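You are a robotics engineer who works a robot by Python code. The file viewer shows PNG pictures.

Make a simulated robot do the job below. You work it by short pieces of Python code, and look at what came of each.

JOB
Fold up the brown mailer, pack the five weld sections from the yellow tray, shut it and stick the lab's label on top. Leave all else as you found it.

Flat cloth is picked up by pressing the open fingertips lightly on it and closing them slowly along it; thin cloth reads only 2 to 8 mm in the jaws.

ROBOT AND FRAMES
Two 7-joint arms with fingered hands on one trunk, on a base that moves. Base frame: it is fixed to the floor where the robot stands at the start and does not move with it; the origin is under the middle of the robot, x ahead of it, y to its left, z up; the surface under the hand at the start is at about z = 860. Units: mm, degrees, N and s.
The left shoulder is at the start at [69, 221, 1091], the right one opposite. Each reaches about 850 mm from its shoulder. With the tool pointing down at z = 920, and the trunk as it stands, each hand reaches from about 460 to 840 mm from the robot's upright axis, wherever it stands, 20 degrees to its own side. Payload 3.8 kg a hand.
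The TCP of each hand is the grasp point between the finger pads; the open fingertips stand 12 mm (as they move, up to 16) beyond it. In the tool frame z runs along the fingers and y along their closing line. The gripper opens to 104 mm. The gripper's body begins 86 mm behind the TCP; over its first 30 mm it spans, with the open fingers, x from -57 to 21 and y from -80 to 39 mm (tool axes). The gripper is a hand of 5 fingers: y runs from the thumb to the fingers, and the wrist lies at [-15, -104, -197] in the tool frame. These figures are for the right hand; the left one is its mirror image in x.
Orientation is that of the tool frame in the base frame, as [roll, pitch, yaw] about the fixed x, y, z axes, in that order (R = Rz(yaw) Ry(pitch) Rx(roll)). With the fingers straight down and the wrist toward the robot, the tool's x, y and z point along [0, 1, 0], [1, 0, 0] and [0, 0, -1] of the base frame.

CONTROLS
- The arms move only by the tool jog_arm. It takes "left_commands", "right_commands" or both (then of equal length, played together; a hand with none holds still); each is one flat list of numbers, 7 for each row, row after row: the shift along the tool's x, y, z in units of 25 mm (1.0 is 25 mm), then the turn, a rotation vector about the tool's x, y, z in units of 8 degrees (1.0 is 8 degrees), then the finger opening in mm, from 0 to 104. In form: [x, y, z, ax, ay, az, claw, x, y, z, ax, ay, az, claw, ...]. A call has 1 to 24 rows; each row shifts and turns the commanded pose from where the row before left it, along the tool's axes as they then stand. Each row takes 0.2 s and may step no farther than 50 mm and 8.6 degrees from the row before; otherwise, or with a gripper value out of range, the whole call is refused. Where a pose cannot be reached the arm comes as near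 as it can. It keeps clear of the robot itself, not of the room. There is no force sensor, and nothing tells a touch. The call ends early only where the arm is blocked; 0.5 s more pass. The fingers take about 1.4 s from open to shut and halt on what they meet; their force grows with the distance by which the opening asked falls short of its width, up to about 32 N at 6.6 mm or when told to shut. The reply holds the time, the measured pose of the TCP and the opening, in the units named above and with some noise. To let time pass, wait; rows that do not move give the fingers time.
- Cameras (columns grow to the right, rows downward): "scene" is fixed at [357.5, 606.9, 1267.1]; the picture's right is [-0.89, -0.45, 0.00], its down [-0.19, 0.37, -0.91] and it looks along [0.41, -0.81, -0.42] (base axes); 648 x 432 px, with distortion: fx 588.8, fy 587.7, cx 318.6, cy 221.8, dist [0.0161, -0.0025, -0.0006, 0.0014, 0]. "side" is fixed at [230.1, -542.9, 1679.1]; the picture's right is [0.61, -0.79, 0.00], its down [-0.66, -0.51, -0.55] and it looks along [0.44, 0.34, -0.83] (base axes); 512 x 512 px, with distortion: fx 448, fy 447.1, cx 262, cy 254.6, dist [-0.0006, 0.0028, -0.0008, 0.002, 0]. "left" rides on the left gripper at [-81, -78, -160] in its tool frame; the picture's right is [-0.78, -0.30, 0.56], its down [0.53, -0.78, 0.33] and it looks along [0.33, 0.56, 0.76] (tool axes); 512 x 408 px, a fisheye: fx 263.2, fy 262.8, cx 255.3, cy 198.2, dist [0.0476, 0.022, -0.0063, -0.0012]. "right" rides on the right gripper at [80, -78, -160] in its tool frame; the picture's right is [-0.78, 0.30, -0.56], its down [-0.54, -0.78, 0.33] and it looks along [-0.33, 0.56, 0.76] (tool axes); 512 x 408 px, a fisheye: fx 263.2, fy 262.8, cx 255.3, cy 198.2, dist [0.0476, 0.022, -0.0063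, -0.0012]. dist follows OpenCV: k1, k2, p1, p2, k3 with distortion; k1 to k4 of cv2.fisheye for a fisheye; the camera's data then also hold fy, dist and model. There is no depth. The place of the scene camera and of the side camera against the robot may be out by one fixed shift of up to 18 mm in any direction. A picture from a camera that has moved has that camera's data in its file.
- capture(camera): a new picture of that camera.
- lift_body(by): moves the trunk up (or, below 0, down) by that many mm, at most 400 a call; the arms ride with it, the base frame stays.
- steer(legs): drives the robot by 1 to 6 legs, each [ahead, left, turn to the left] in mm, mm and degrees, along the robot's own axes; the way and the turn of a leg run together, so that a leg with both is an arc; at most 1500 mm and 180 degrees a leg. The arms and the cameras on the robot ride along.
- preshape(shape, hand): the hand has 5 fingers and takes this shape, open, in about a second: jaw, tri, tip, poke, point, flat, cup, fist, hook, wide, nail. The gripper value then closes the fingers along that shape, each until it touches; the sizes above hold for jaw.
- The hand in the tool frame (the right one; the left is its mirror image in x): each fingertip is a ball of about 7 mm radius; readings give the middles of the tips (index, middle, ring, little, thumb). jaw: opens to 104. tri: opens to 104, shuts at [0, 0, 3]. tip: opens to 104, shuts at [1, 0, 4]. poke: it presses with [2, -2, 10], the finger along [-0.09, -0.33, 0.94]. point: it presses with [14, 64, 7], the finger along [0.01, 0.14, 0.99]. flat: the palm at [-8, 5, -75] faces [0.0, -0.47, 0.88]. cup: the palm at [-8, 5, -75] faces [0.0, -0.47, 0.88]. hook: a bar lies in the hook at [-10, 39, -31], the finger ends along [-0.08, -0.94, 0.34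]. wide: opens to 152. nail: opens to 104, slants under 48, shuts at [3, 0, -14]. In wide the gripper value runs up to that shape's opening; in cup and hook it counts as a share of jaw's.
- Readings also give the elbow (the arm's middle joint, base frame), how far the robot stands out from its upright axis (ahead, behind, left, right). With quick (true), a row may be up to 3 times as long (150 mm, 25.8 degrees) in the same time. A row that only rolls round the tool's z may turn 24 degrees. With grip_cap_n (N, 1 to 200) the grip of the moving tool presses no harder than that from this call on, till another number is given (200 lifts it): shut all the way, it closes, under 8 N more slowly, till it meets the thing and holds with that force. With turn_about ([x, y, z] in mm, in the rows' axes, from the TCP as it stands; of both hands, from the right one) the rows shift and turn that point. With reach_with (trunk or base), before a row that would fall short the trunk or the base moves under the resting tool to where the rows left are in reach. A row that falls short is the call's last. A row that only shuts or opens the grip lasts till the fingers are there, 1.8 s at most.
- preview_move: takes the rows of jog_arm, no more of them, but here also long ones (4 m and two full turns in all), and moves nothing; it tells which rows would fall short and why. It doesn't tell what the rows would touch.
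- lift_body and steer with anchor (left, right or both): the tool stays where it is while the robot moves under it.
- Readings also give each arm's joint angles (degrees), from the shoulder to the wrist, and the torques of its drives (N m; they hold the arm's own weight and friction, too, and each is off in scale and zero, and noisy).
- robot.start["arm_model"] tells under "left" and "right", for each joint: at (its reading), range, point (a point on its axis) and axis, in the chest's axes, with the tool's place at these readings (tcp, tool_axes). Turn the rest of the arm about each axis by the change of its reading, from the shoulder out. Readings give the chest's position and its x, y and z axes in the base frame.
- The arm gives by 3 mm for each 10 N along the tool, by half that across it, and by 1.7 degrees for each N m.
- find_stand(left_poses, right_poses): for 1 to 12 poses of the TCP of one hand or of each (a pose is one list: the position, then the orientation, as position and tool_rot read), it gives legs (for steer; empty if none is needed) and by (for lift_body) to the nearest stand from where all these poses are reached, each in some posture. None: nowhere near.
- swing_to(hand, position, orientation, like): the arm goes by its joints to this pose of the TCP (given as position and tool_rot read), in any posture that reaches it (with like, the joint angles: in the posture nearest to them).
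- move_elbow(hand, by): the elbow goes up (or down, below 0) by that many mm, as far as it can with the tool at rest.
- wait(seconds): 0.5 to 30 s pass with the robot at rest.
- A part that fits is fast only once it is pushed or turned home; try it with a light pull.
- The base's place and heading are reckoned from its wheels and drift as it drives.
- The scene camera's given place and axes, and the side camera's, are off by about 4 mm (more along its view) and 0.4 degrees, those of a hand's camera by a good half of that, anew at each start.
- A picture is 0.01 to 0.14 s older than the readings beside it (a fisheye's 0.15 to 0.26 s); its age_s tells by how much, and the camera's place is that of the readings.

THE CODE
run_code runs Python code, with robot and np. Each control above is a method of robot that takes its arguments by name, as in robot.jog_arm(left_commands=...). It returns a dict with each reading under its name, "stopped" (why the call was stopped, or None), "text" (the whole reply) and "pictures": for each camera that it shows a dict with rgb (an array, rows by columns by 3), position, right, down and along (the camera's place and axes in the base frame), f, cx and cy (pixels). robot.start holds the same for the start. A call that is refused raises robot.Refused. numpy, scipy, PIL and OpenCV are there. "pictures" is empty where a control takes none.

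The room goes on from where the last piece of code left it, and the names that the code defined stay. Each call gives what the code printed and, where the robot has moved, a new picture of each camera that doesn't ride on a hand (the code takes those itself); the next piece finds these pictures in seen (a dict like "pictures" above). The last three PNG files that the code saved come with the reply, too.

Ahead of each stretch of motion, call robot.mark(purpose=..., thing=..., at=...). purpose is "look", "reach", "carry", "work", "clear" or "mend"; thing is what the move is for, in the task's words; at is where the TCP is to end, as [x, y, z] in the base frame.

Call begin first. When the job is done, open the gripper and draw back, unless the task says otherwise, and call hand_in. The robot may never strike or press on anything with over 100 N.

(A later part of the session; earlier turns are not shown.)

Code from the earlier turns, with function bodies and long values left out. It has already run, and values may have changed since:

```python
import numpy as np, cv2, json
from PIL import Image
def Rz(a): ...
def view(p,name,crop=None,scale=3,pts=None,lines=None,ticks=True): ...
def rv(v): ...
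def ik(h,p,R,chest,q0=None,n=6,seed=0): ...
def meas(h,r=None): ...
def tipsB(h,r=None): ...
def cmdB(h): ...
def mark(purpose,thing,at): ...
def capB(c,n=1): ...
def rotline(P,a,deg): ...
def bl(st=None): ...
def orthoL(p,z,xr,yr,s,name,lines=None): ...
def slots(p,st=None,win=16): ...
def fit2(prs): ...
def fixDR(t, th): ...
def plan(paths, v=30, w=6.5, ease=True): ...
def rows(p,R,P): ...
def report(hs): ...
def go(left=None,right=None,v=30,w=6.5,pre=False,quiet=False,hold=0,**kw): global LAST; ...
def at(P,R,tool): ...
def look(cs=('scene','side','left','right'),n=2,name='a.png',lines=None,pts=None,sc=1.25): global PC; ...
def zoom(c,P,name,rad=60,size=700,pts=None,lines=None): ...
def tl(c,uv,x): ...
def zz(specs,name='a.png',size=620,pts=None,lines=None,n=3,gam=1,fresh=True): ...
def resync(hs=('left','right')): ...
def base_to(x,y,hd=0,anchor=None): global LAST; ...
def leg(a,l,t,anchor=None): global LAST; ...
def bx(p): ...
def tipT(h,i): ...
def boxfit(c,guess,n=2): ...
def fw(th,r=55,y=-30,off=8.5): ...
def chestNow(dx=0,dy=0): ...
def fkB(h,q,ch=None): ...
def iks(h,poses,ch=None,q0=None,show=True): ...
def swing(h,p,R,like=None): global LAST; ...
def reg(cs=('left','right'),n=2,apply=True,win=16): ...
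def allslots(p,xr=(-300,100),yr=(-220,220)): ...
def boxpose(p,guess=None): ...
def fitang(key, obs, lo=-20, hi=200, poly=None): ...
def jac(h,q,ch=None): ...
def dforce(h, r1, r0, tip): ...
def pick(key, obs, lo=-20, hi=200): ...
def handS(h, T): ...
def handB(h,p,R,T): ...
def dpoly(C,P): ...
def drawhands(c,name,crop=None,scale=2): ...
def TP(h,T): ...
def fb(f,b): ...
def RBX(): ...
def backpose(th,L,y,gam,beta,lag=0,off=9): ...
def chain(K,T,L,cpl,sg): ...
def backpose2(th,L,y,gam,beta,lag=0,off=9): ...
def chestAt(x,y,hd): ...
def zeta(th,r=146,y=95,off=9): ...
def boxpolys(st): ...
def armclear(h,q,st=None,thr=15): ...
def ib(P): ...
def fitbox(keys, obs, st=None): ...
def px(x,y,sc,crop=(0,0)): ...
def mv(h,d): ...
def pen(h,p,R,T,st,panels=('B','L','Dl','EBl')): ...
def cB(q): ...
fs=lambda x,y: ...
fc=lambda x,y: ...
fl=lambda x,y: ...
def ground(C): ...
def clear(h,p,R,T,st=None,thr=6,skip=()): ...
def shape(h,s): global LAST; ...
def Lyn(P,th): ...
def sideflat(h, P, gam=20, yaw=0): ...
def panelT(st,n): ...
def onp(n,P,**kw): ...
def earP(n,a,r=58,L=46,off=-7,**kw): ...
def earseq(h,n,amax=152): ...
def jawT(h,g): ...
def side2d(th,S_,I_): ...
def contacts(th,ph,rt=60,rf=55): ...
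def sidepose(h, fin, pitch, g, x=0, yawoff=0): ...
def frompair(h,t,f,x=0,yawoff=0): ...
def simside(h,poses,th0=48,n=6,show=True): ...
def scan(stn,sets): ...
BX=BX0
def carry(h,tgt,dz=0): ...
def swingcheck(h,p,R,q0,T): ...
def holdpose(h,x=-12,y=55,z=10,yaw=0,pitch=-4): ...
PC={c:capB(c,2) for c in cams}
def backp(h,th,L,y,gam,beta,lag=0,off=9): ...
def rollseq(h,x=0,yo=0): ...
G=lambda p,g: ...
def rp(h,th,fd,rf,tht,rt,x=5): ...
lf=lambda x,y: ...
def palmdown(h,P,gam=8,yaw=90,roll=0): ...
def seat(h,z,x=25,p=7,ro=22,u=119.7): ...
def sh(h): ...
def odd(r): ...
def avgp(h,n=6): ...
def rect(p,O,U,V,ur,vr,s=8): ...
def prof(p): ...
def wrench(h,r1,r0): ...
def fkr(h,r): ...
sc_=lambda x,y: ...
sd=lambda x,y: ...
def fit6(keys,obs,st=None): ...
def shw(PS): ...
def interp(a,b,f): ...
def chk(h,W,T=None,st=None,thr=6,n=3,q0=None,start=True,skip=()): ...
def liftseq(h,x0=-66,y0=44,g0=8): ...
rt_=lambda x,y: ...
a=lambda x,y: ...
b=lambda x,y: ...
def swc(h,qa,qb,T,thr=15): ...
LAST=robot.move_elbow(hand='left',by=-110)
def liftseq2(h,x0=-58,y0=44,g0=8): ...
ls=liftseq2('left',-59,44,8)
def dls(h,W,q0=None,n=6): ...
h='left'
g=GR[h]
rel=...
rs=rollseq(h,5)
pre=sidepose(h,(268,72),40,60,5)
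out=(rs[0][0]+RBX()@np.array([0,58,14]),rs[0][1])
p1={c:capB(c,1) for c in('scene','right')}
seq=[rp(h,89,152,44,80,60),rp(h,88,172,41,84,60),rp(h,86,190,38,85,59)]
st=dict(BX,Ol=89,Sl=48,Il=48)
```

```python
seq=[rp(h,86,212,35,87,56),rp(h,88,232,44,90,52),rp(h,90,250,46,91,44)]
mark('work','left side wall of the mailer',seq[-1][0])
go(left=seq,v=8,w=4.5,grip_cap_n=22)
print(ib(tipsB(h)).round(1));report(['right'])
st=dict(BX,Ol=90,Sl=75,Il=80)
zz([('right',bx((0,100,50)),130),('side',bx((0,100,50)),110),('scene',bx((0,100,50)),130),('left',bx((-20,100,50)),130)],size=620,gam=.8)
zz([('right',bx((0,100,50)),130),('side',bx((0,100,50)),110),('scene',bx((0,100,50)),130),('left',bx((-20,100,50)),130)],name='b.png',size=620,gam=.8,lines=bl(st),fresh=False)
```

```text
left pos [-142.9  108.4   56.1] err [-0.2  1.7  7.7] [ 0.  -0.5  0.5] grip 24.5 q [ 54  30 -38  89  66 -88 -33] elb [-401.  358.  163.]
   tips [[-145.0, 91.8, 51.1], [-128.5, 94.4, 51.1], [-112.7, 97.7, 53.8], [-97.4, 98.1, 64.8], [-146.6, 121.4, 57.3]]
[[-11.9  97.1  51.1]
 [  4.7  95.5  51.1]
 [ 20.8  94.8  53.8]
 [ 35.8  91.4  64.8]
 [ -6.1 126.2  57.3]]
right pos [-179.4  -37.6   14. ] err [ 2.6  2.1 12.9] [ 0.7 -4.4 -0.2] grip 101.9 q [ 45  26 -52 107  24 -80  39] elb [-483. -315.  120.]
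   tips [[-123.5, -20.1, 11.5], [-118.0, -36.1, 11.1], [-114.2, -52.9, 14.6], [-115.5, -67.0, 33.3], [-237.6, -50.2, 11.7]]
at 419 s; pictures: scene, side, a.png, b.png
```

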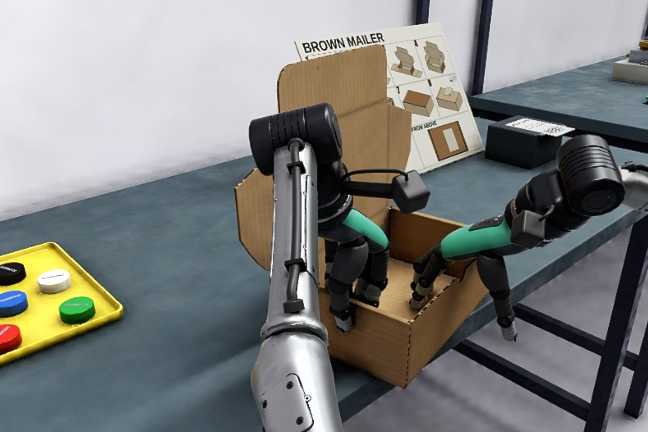

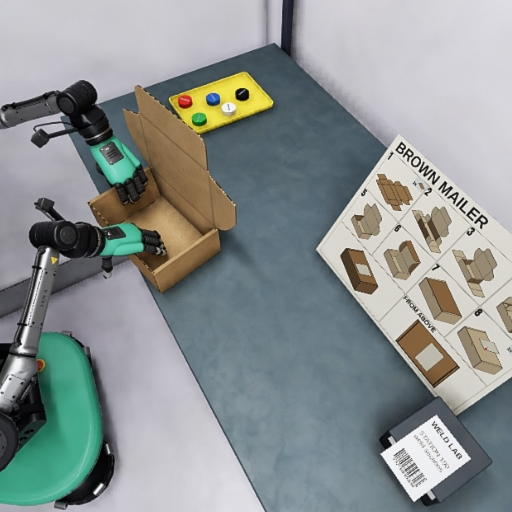

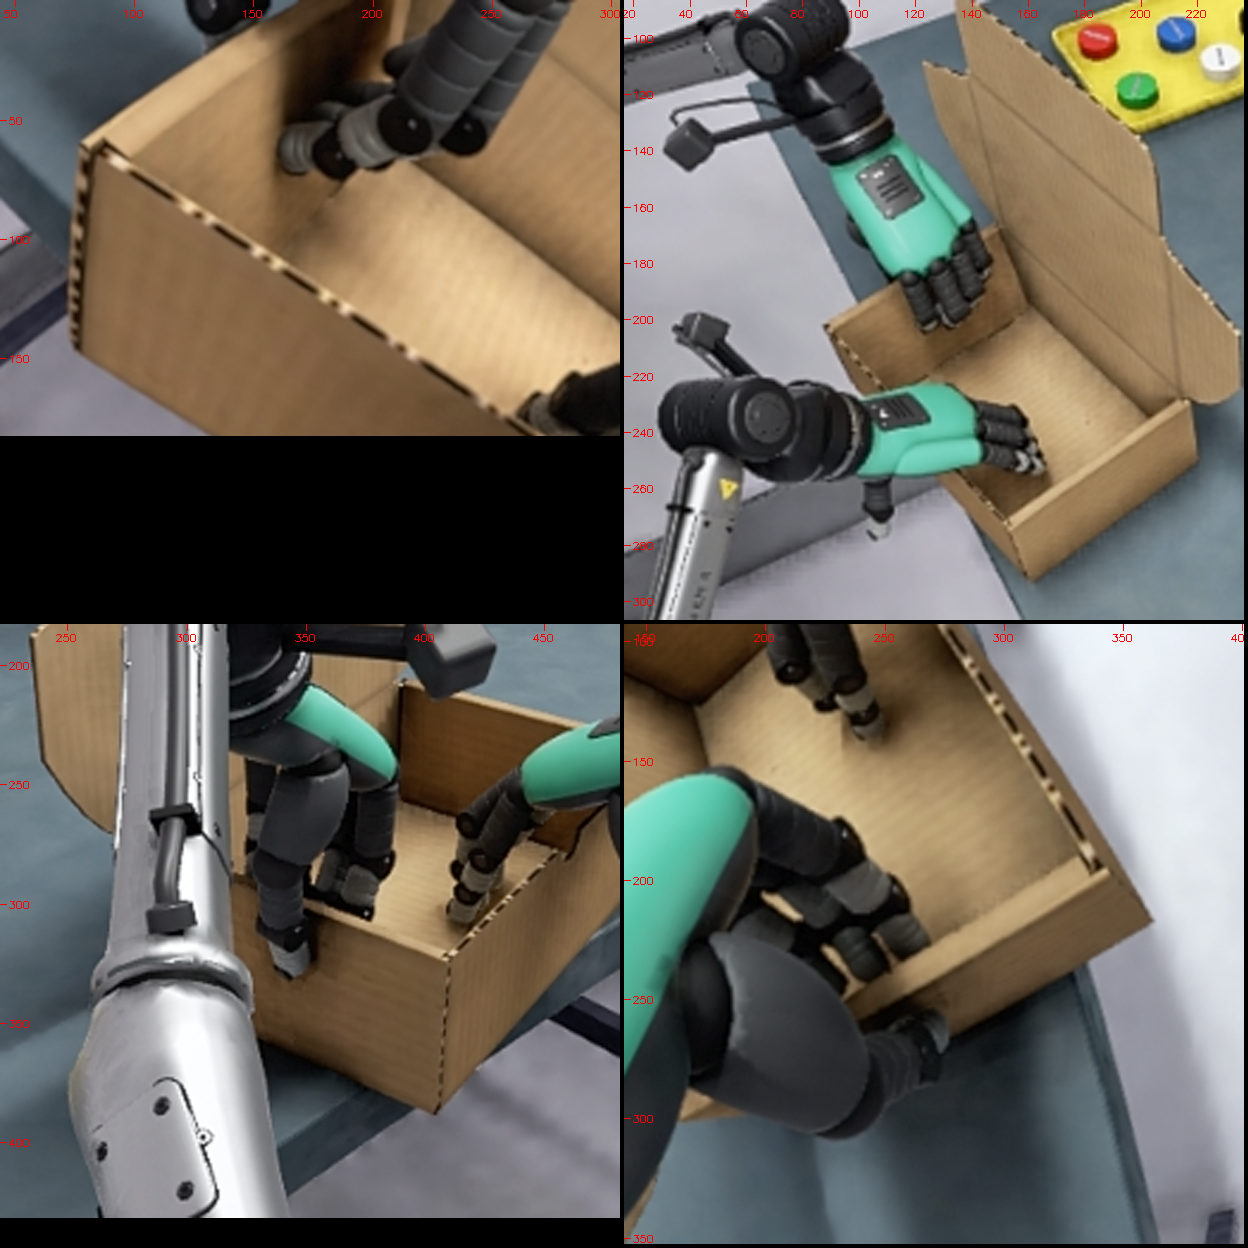

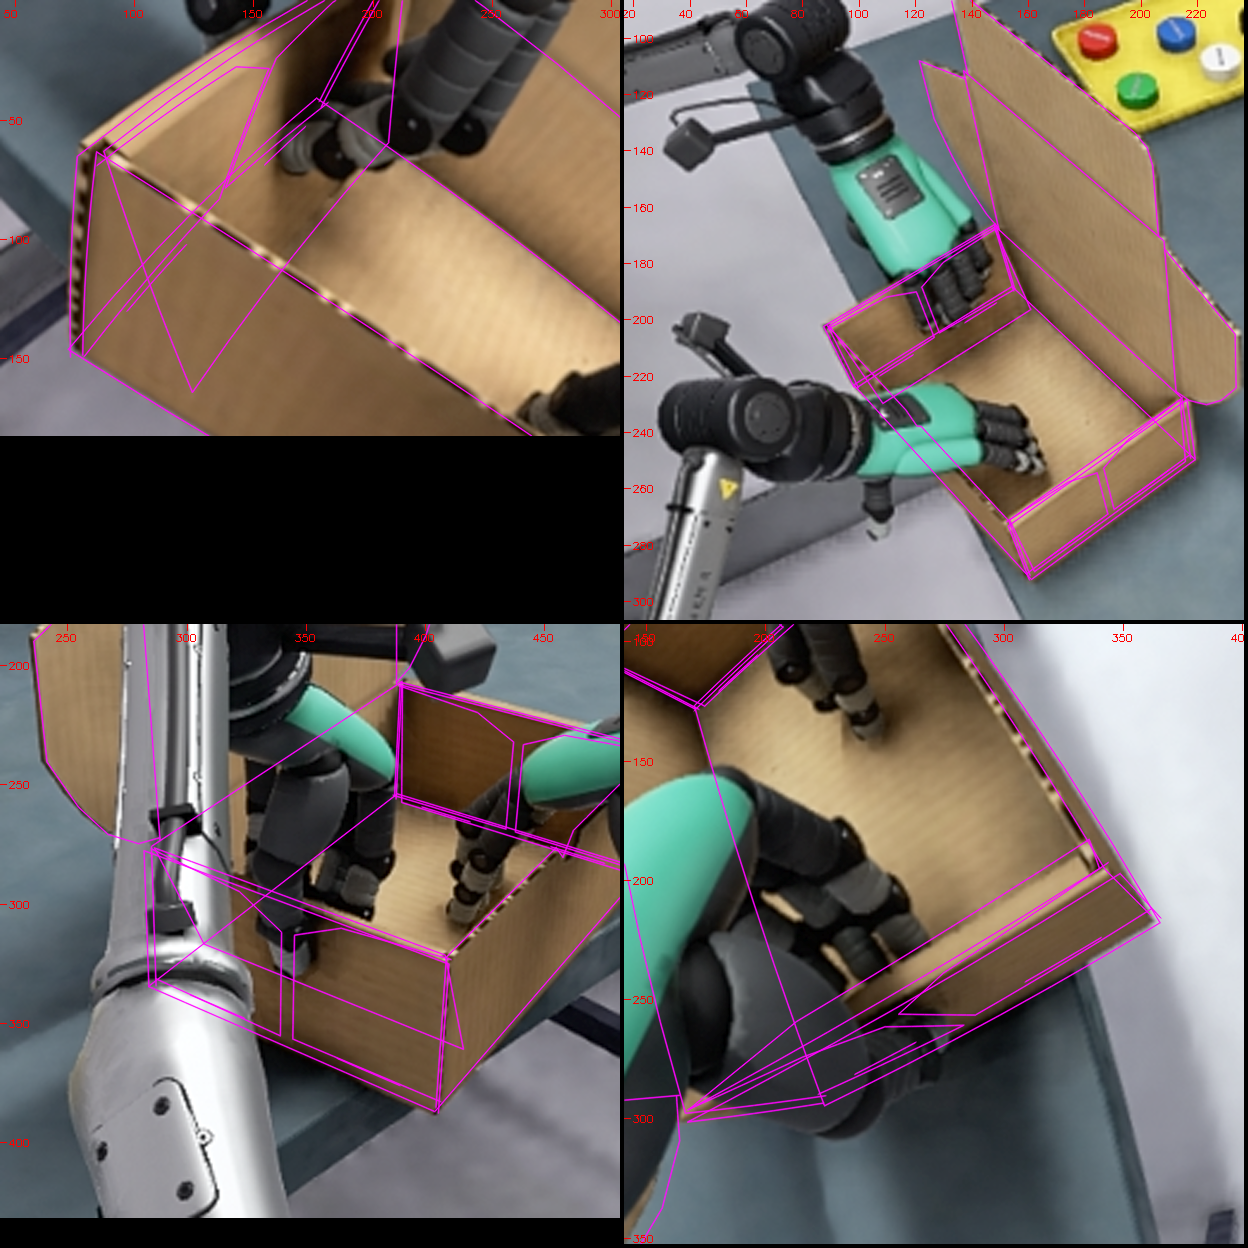

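```python
print(ib(meas(h)[0]).round(1))
W=[(*seat(h,57,-6,-8,0,115),16),(*seat(h,59,-6,0,0,120),0)]
mark('work','left side wall of the mailer',W[-1][0])
go(left=W,v=5,w=4,hold=3,grip_cap_n=22)
print(ib(tipsB(h)).round(1));report(['right'])
st=dict(BX,Ol=90,Sl=90,Il=90)
zz([('right',bx((0,100,50)),100),('side',bx((0,100,50)),100),('scene',bx((-20,100,50)),100),('left',bx((-40,110,60)),70)],size=620,gam=.8)
```

```text
[ -5.8 112.7  56.1]
left pos [-143.9  114.5   55.6] err [ 1.  -0.9 -3.4] [ 0.2  0.  -0.3] grip 17.4 q [ 48  34 -32  92  72 -83 -38] elb [-424.  378.  148.]
   tips [[-146.0, 97.1, 50.7], [-128.8, 100.4, 51.2], [-112.5, 104.6, 55.7], [-99.1, 110.1, 67.7], [-147.6, 123.9, 54.1]]
[[-11.6 102.5  50.7]
 [  5.9 101.4  51.2]
 [ 22.8 101.4  55.7]
 [ 37.1 103.4  67.7]
 [ -6.5 128.8  54.1]]
right pos [-178.   -37.3   14. ] err [ 4.   2.3 12.9] [ 0.8 -4.4 -0.1] grip 101.6 q [ 45  26 -52 107  24 -80  39] elb [-483. -315.  120.]
   tips [[-122.1, -19.8, 11.5], [-118.6, -36.2, 10.3], [-112.8, -52.6, 14.6], [-114.0, -66.7, 33.3], [-236.2, -50.0, 11.7]]
at 421 s; pictures: scene, side, a.png
```

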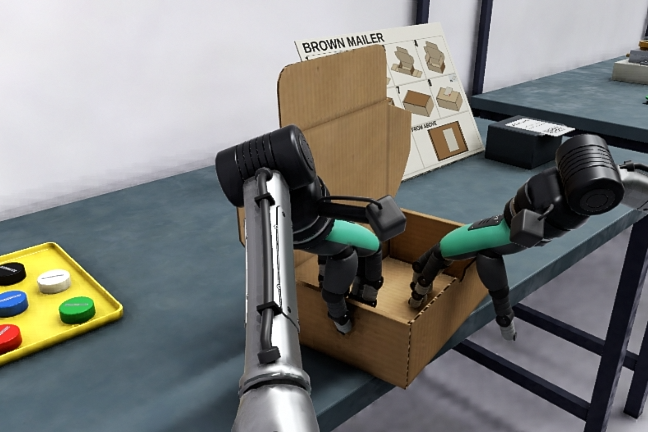

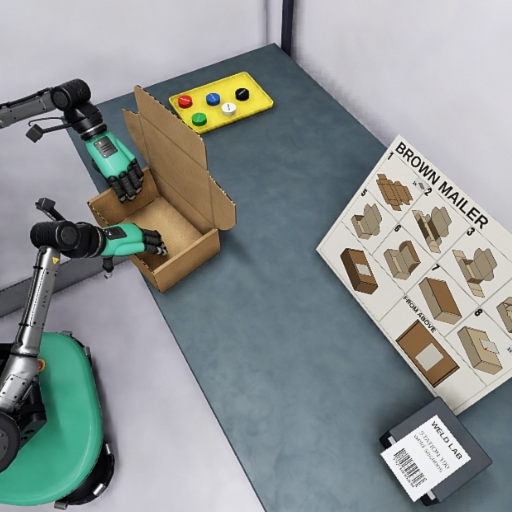

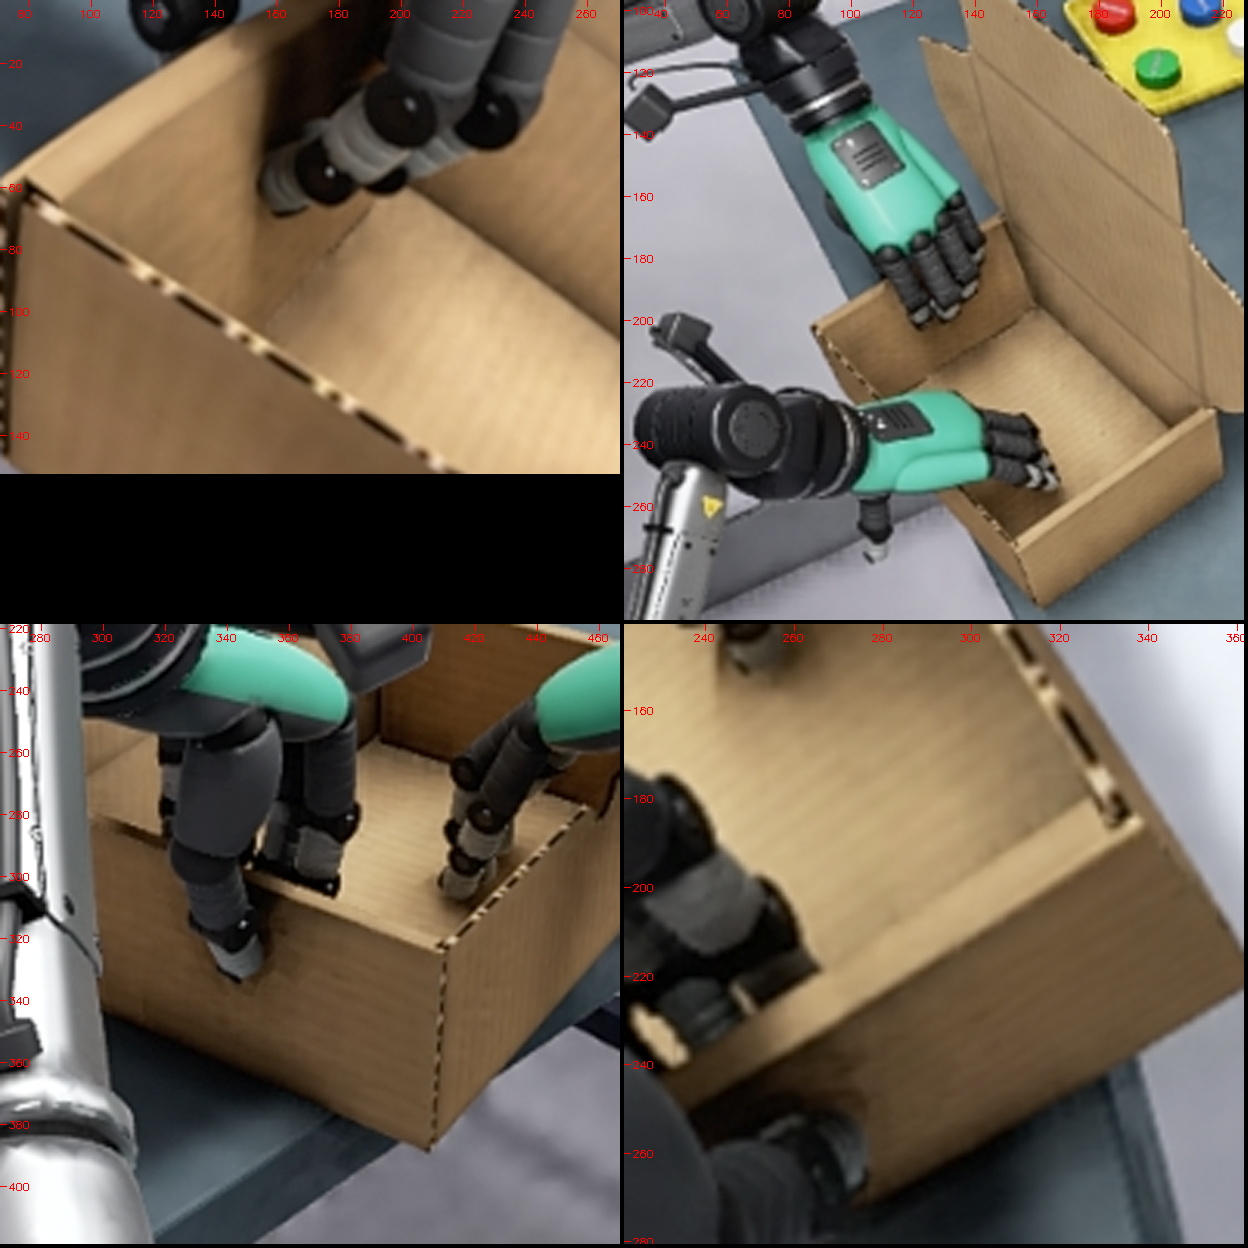

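```python
def moved(h,st1,st0=None,dz=0):
    st0=st0 or BX;p,R=cmdB(h);A=Rz(st1['yaw']-st0['yaw'])
    return A@(p-[st0['x'],st0['y'],0])+[st1['x'],st1['y'],dz],A@R
tgt=dict(BX,x=-55,y=0,yaw=1)
Wl=[(*moved('left',tgt,dz=-2.5),0)];Wr=[(*moved('right',tgt,dz=3),104)]
iks('left',Wl);iks('right',Wr)
go(left=Wl,right=Wr,v=10,w=2.5,pre=True)
old=dict(BX);BX.update(tgt,Ol=90,Sl=90,Il=90,EFl=90,EBl=90)
q=np.array(LAST['left_joint angles'])
for z,x,ro in((42,0,18),(30,10,35),(26,15,35),(14,15,35),(26,25,35)):
    p,R=seat('left',z,x,7,ro,120);e,q=ik('left',p,R,chestNow(),q,n=1)
    print(z,x,round(e,1),q.round(),ib(p+jawT('left',11)@R.T).round().tolist(),clear('left',p,R,jawT('left',11),None,8,skip=('Ol','Il','EFl','EBl')),armclear('left',q,None,15))
BX.clear();BX.update(old)
```

```text
0.0 [ 66  21 -35  55  75 -89 -66] elb [-363.  311.  200.]
   0.0 [ 50  13 -51  91  18 -86  46] elb [-453. -259.  125.]
10 rows; every row is in reach
left fingertips at the last pose, as now bent (base frame): [[641.0, 99.0, 912.0], [657.0, 92.0, 912.0], [673.0, 87.0, 916.0], [687.0, 83.0, 928.0], [656.0, 122.0, 914.0]]
right fingertips at the last pose, as now bent (base frame): [[586.0, -10.0, 855.0], [579.0, -25.0, 854.0], [574.0, -41.0, 858.0], [566.0, -54.0, 877.0], [477.0, 33.0, 863.0]]
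42 0 0.0 [ 52.  28. -30.  74.  77. -74. -74.] [[-5.0, 107.0, 37.0], [12.0, 107.0, 42.0], [26.0, 106.0, 51.0], [36.0, 107.0, 68.0], [1.0, 133.0, 38.0]]  
30 10 0.0 [ 42.  31. -28.  85.  72. -59. -82.] [[7.0, 107.0, 24.0], [21.0, 107.0, 34.0], [32.0, 106.0, 46.0], [37.0, 107.0, 65.0], [13.0, 133.0, 26.0]]  
26 15 0.0 [ 42.  31. -28.  83.  72. -59. -83.] [[12.0, 107.0, 20.0], [26.0, 107.0, 30.0], [37.0, 106.0, 42.0], [42.0, 107.0, 61.0], [18.0, 133.0, 22.0]]  
14 15 0.0 [ 41.  30. -28.  82.  72. -58. -85.] [[12.0, 107.0, 8.0], [26.0, 107.0, 18.0], [37.0, 106.0, 30.0], [42.0, 107.0, 49.0], [18.0, 133.0, 10.0]] index3/base:-2 index3/table:1 thumb3/table:2 thumb3/base:4 index2/base:7 middle3/base:8 
26 25 0.0 [ 44.  29. -28.  80.  72. -59. -85.] [[22.0, 107.0, 20.0], [36.0, 107.0, 30.0], [47.0, 106.0, 42.0], [52.0, 107.0, 61.0], [28.0, 133.0, 22.0]]
at 421 s; pictures: scene, side
```

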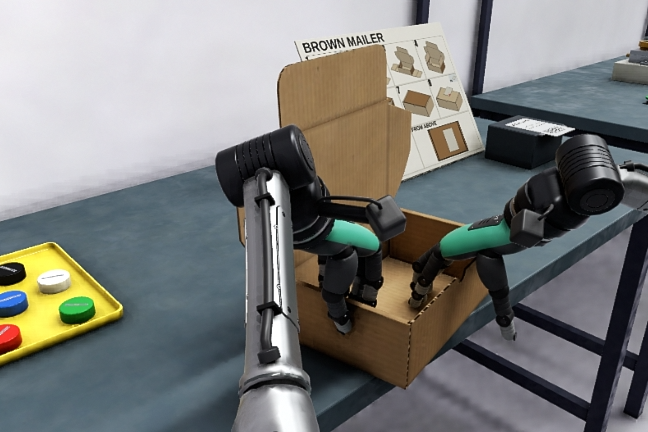

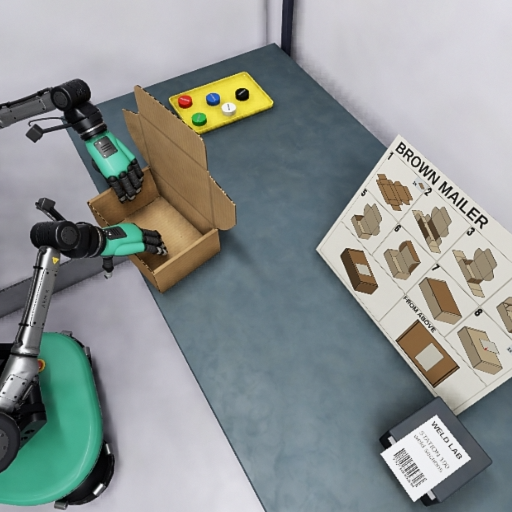

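```python
def sti(f): return {k:BX[k]+(tgt[k]-BX[k])*f for k in('x','y','yaw')}
Wl=[(*moved('left',sti(f),dz=-2.5),0) for f in(.33,.67,1)];Wr=[(*moved('right',sti(f),dz=3),104) for f in(.33,.67,1)]
mark('carry','brown mailer',Wl[-1][0])
go(left=Wl,right=Wr,v=14,w=3)
BX.update(tgt,Ol=90,Sl=70,Il=96,EFl=90,EBl=90)
look(lines=bl())
```

```text
left pos [-65.2 117.3  56.1] err [-2.2 -2.6 -0.4] [-0.3 -0.2 -0.5] grip 16.8 q [ 66  21 -35  55  76 -88 -67] elb [-363.  309.  200.]
   tips [[-71.2, 101.1, 53.1], [-55.0, 100.8, 52.0], [-37.4, 99.3, 57.0], [-22.7, 102.6, 68.5], [-64.9, 128.9, 53.9]]
right pos [-135.   -20.6   16.1] err [ 0.   1.8 12. ] [ 0.  -3.4  0. ] grip 99.7 q [ 50  15 -53  94  17 -85  49] elb [-453. -263.  126.]
   tips [[-76.6, -16.4, 12.5], [-83.3, -32.8, 10.7], [-75.1, -50.4, 15.4], [-79.1, -64.0, 34.1], [-194.6, -19.6, 14.9]]
at 423 s; pictures: scene, side, a.png
```

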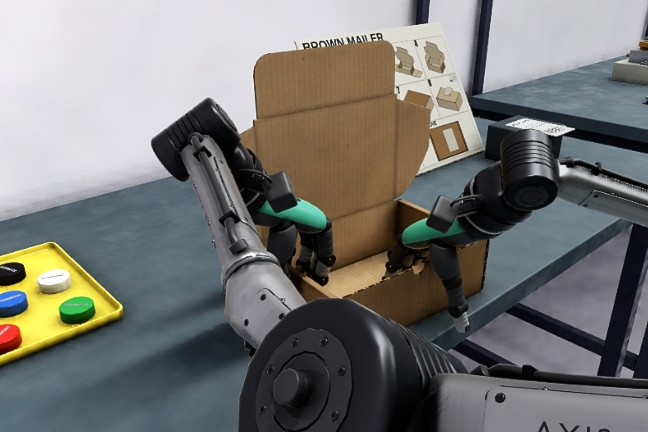

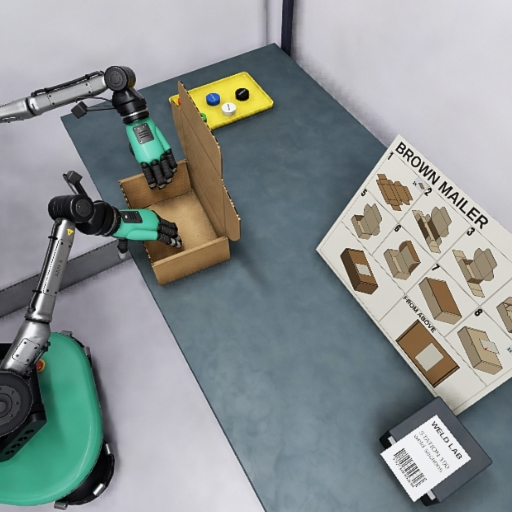

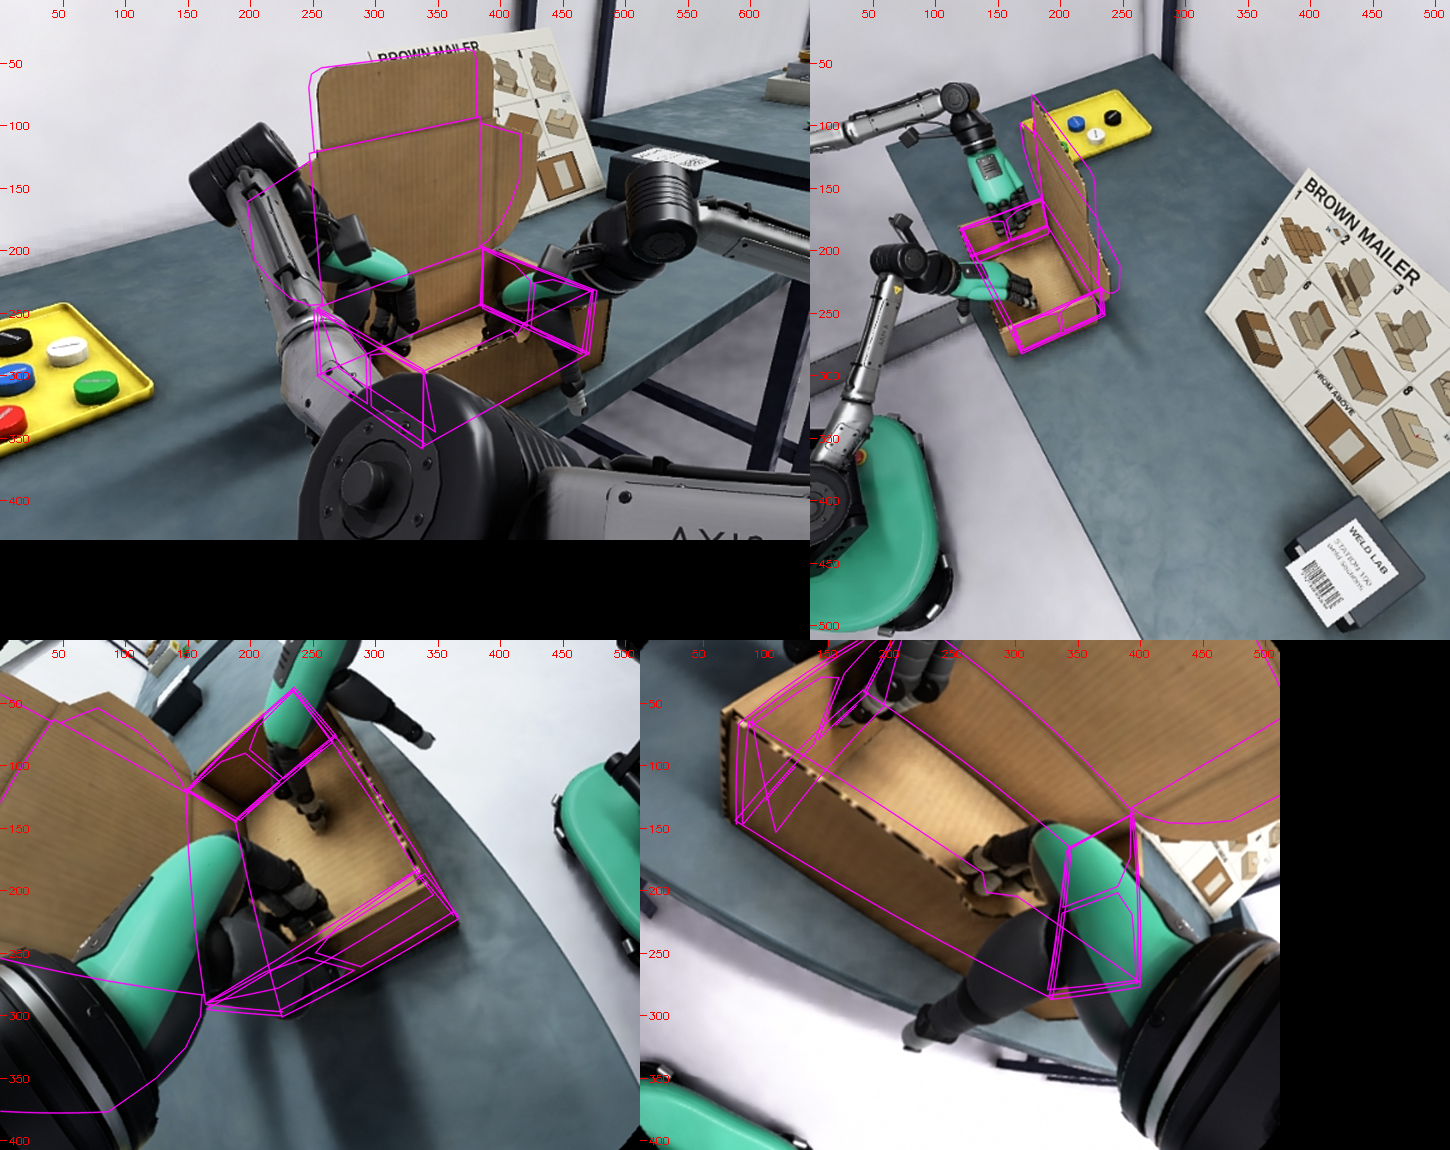

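```python
view(G(PC['side'],.8),'a.png',(110,70,260,300),5)
view(G(PC['scene'],.7),'b.png',(240,30,500,340),3.5)
Image.fromarray(np.concatenate([view(G(PC['left'],.7),None,(130,20,400,290),2.8),view(G(PC['right'],.7),None,(40,20,310,290),2.8)],1)).save('c.png')
```

```text
at 423 s; pictures: a.png, b.png, c.png
```

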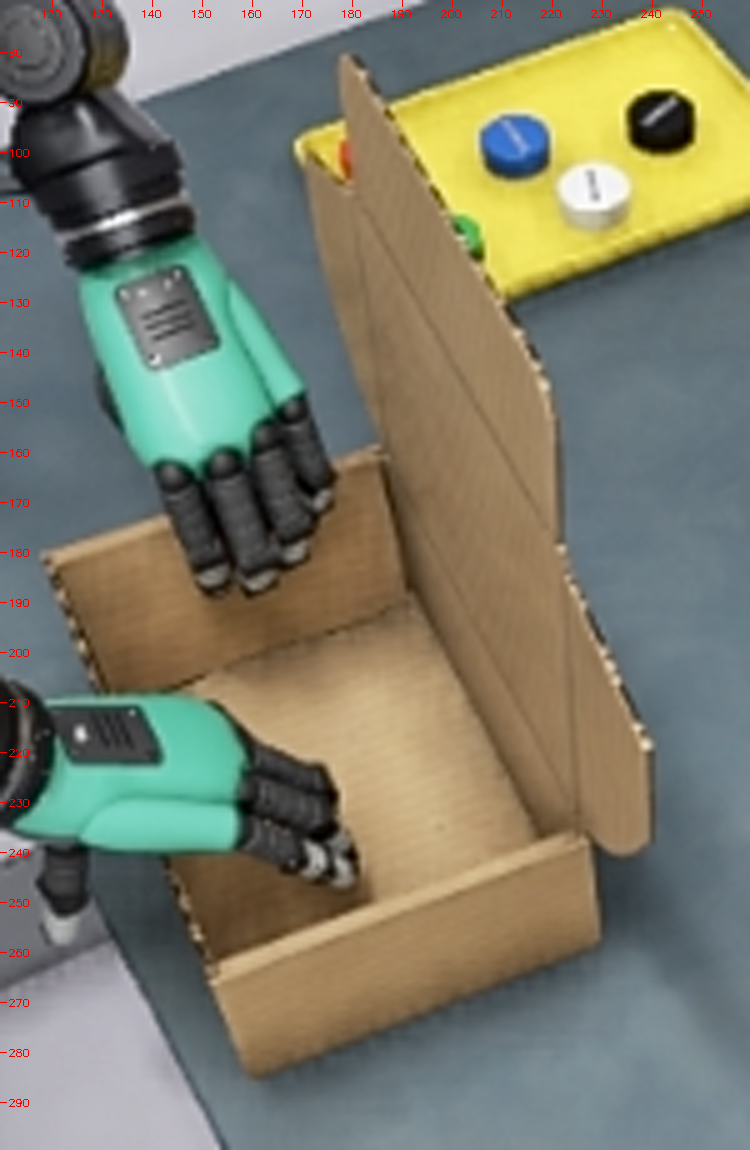

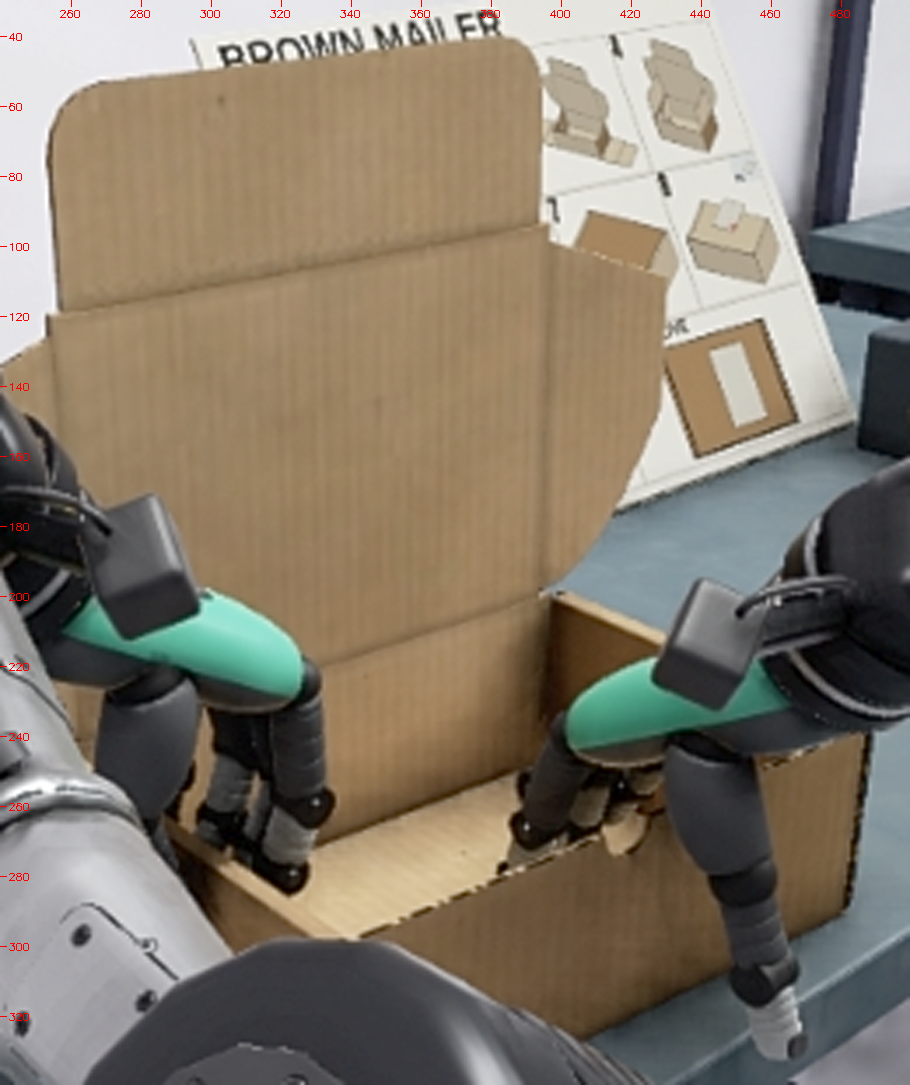

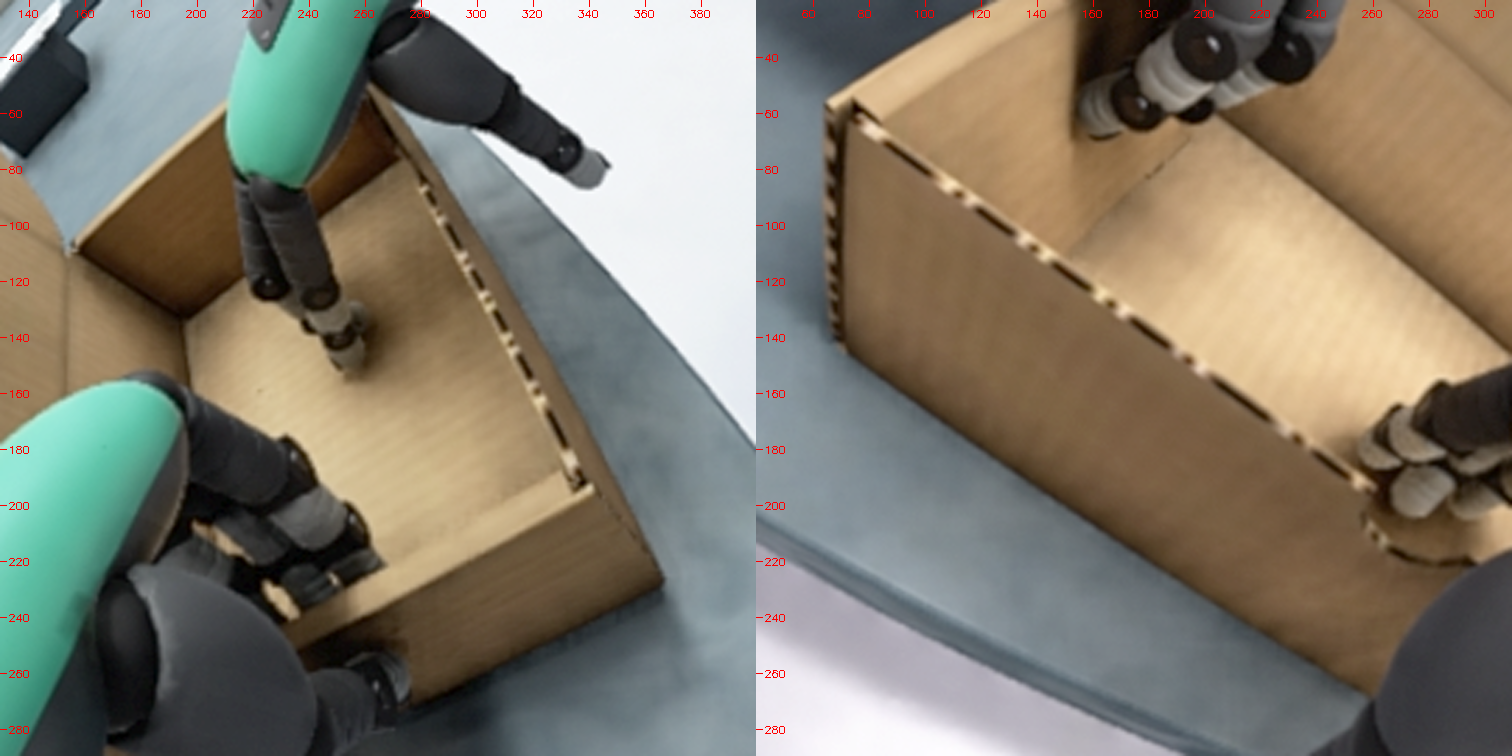

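```python
a=lambda x,y:px(x,y,3.5,(240,30));b=lambda x,y:px(x,y,5,(110,70));c=lambda x,y:px(x,y,2.8,(130,20));d=lambda x,y:px(x-756,y,2.8,(40,20))
obs=[('side',b(255,1078),'Or',0),('side',b(598,938),'Or',3),('side',b(212,978),'Or',1),('side',b(587,838),'Or',2),('side',b(46,556),'Ol',1),('side',b(560,545),'L',1),('side',b(648,745),'Dr',5),
('scene',a(846,908),'Or',0),('scene',a(547,226),'L',1),('scene',a(48,316),'L',2),('scene',a(543,598),'L',0),('scene',a(666,278),'Dr',5)]
st=fitbox(['x','y','yaw','L'],obs,dict(BX,zs=1.5))
obs2=[('left',c(663,582),'Ol',0),('left',c(592,490),'Ol',1),('left',c(68,255),'L',0),('right',d(840,345),'Ol',0),('right',d(830,103),'Ol',1)]
st2=fitbox(['x','y','yaw'],obs2,dict(st))
print({k:BX[k] for k in BX})
```

```text
{'x': -65.1, 'y': -1.1, 'yaw': -2.8, 'L': -2.9} res [-0.7 -0.2  0.3  0.5  0.4  0.4  0.2 -0.1 -0.6  0.5  1.2  1.8 -0.7  0.3
 -0.6  0.7 -0.1 -0.1 -0.6  1.5 -0.6 -0.5  0.3 -0.2]
{'x': -63.2, 'y': -0.6, 'yaw': -3.2} res [ 2.8  0.7  2.3  1.4  1.4  0.9  0.3 -1.6  3.4  1.9]
{'x': -55, 'y': 0, 'yaw': 1, 'F': 90.0, 'B': 90.0, 'EFl': 90, 'EFr': 90, 'L': -3, 'Dl': 0, 'EBl': 90, 'EBr': 90, 'Or': 90, 'Sr': 90, 'Ir': 90, 'Ol': 90, 'Sl': 70, 'Il': 96}
at 423 s; pictures: none, as the robot has not moved
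```

```python
BX.update(x=-64.5,y=-1,yaw=-2.9,L=-2.9)
print(ib(meas(h)[0]).round(1),ib(tipsB(h)).round(1))
W=[(*seat(h,47,5,3,15,118),20),(*seat(h,33,10,7,34,119),20)]
mark('work','left side wall of the mailer',W[-1][0])
go(left=W,v=7,w=5.5,grip_cap_n=22)
go(left=[(*seat(h,34,10,7,35,120),0)],v=4,w=3,hold=2,grip_cap_n=22)
print(ib(tipsB(h)).round(1));report(['right'])
zz([('right',bx((0,100,50)),100),('side',bx((0,100,50)),100),('scene',bx((-20,100,50)),100),('left',bx((-40,110,60)),90)],size=620,gam=.8)
```

```text
[ -6.7 118.1  56.1] [[-11.8 101.7  53.1]
 [  4.4 102.1  52. ]
 [ 22.  101.5  57. ]
 [ 36.5 105.6  68.5]
 [ -7.  129.7  53.9]]
left pos [-48.3 115.2  38.2] err [ 0.2 -2.2  5.2] [-0.3 -0.1 -0. ] grip 20.8 q [ 44  30 -28  82  75 -63 -86] elb [-430.  366.  131.]
   tips [[-53.5, 94.3, 33.5], [-38.9, 96.6, 42.8], [-26.9, 98.8, 55.4], [-20.8, 98.4, 74.1], [-45.6, 128.1, 35.1]]
left pos [-48.1 115.5  38.1] err [ 0.3 -2.9  4.1] [-0.2 -0.3 -0.3] grip 20.5 q [ 43  31 -27  83  75 -62 -87] elb [-432.  370.  131.]
   tips [[-53.3, 94.6, 33.3], [-38.9, 96.8, 42.8], [-26.8, 99.2, 55.4], [-21.6, 99.6, 74.9], [-45.6, 127.5, 34.9]]
[[  6.3  96.1  33.3]
 [ 20.7  99.   42.8]
 [ 32.6 102.   55.4]
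 [ 37.8 102.6  74.9]
 [ 12.4 129.3  34.9]]
right pos [-131.3  -21.6   15.2] err [ 3.8  0.8 11.1] [ 0.1 -3.7  0.2] grip 97.1 q [ 50  15 -52  93  17 -84  48] elb [-453. -263.  126.]
   tips [[-72.9, -17.2, 11.9], [-71.1, -33.6, 10.6], [-71.2, -51.2, 14.8], [-75.3, -64.8, 33.5], [-189.5, -19.2, 13.0]]
at 426 s; pictures: scene, side, a.png
```

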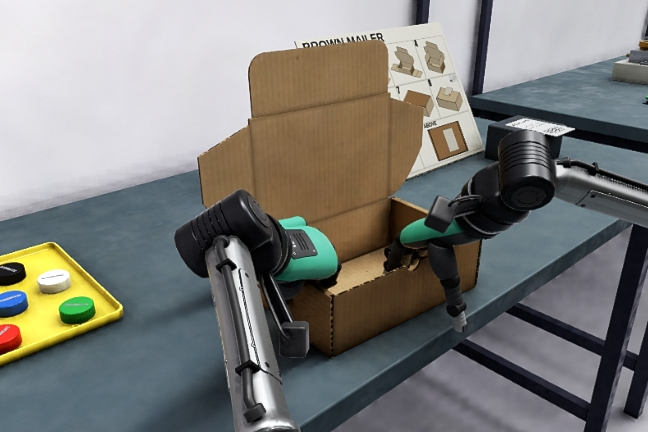

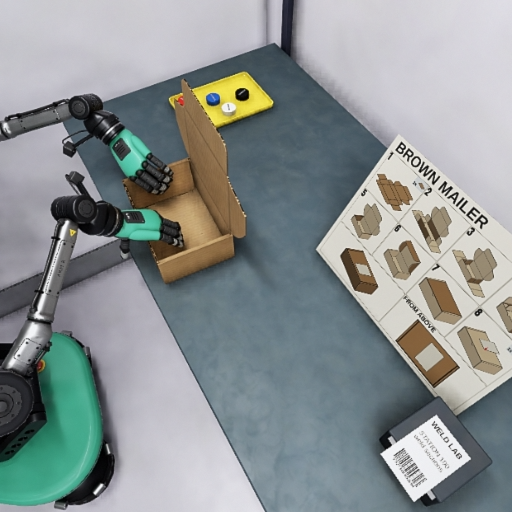

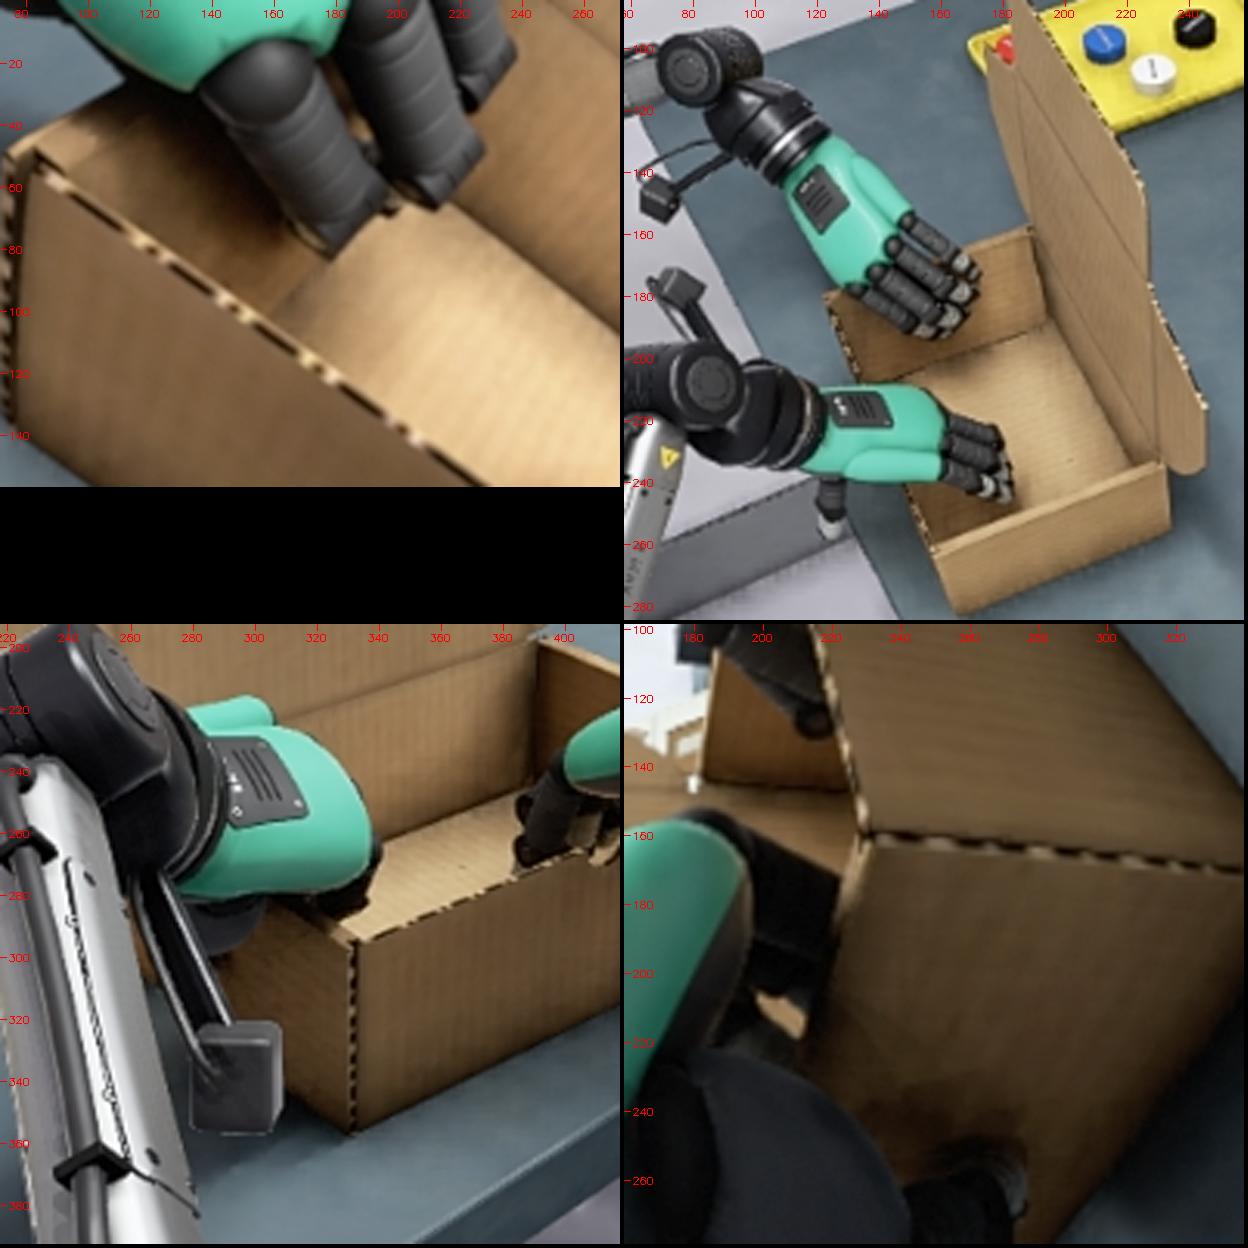

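```python
mark('work','left side wall of the mailer',seat(h,41,10,7,35,118.5)[0])
go(left=[(*seat(h,41,10,7,35,118.5),0)],v=4,w=3,hold=3,grip_cap_n=32)
print(ib(tipsB(h)).round(1));report(['right'])
zz([('right',bx((0,100,50)),100),('side',bx((0,100,50)),100),('scene',bx((-20,100,50)),100),('left',bx((-40,110,60)),90)],size=620,gam=.8)
```

```text
left pos [-49.7 116.6  39.7] err [-1.2 -0.2 -1.3] [ 0.5  0.1 -0.6] grip 11.4 q [ 44  31 -28  83  75 -63 -86] elb [-429.  366.  132.]
   tips [[-54.1, 105.5, 36.3], [-40.8, 103.3, 43.9], [-28.9, 102.3, 56.0], [-23.3, 101.6, 75.2], [-48.4, 123.5, 38.0]]
[[  5.  106.9  36.3]
 [ 18.4 105.4  43.9]
 [ 30.3 105.   56. ]
 [ 35.9 104.5  75.2]
 [  9.8 125.2  38. ]]
right pos [-133.2  -23.7   15.5] err [ 1.9 -1.3 11.4] [-0.  -3.5 -0.5] grip 97.5 q [ 50  15 -52  94  17 -85  49] elb [-451. -264.  127.]
   tips [[-74.8, -20.0, 12.0], [-85.7, -37.0, 9.8], [-73.5, -54.1, 14.9], [-77.7, -67.6, 33.6], [-191.4, -20.6, 13.5]]
at 428 s; pictures: scene, side, a.png
```

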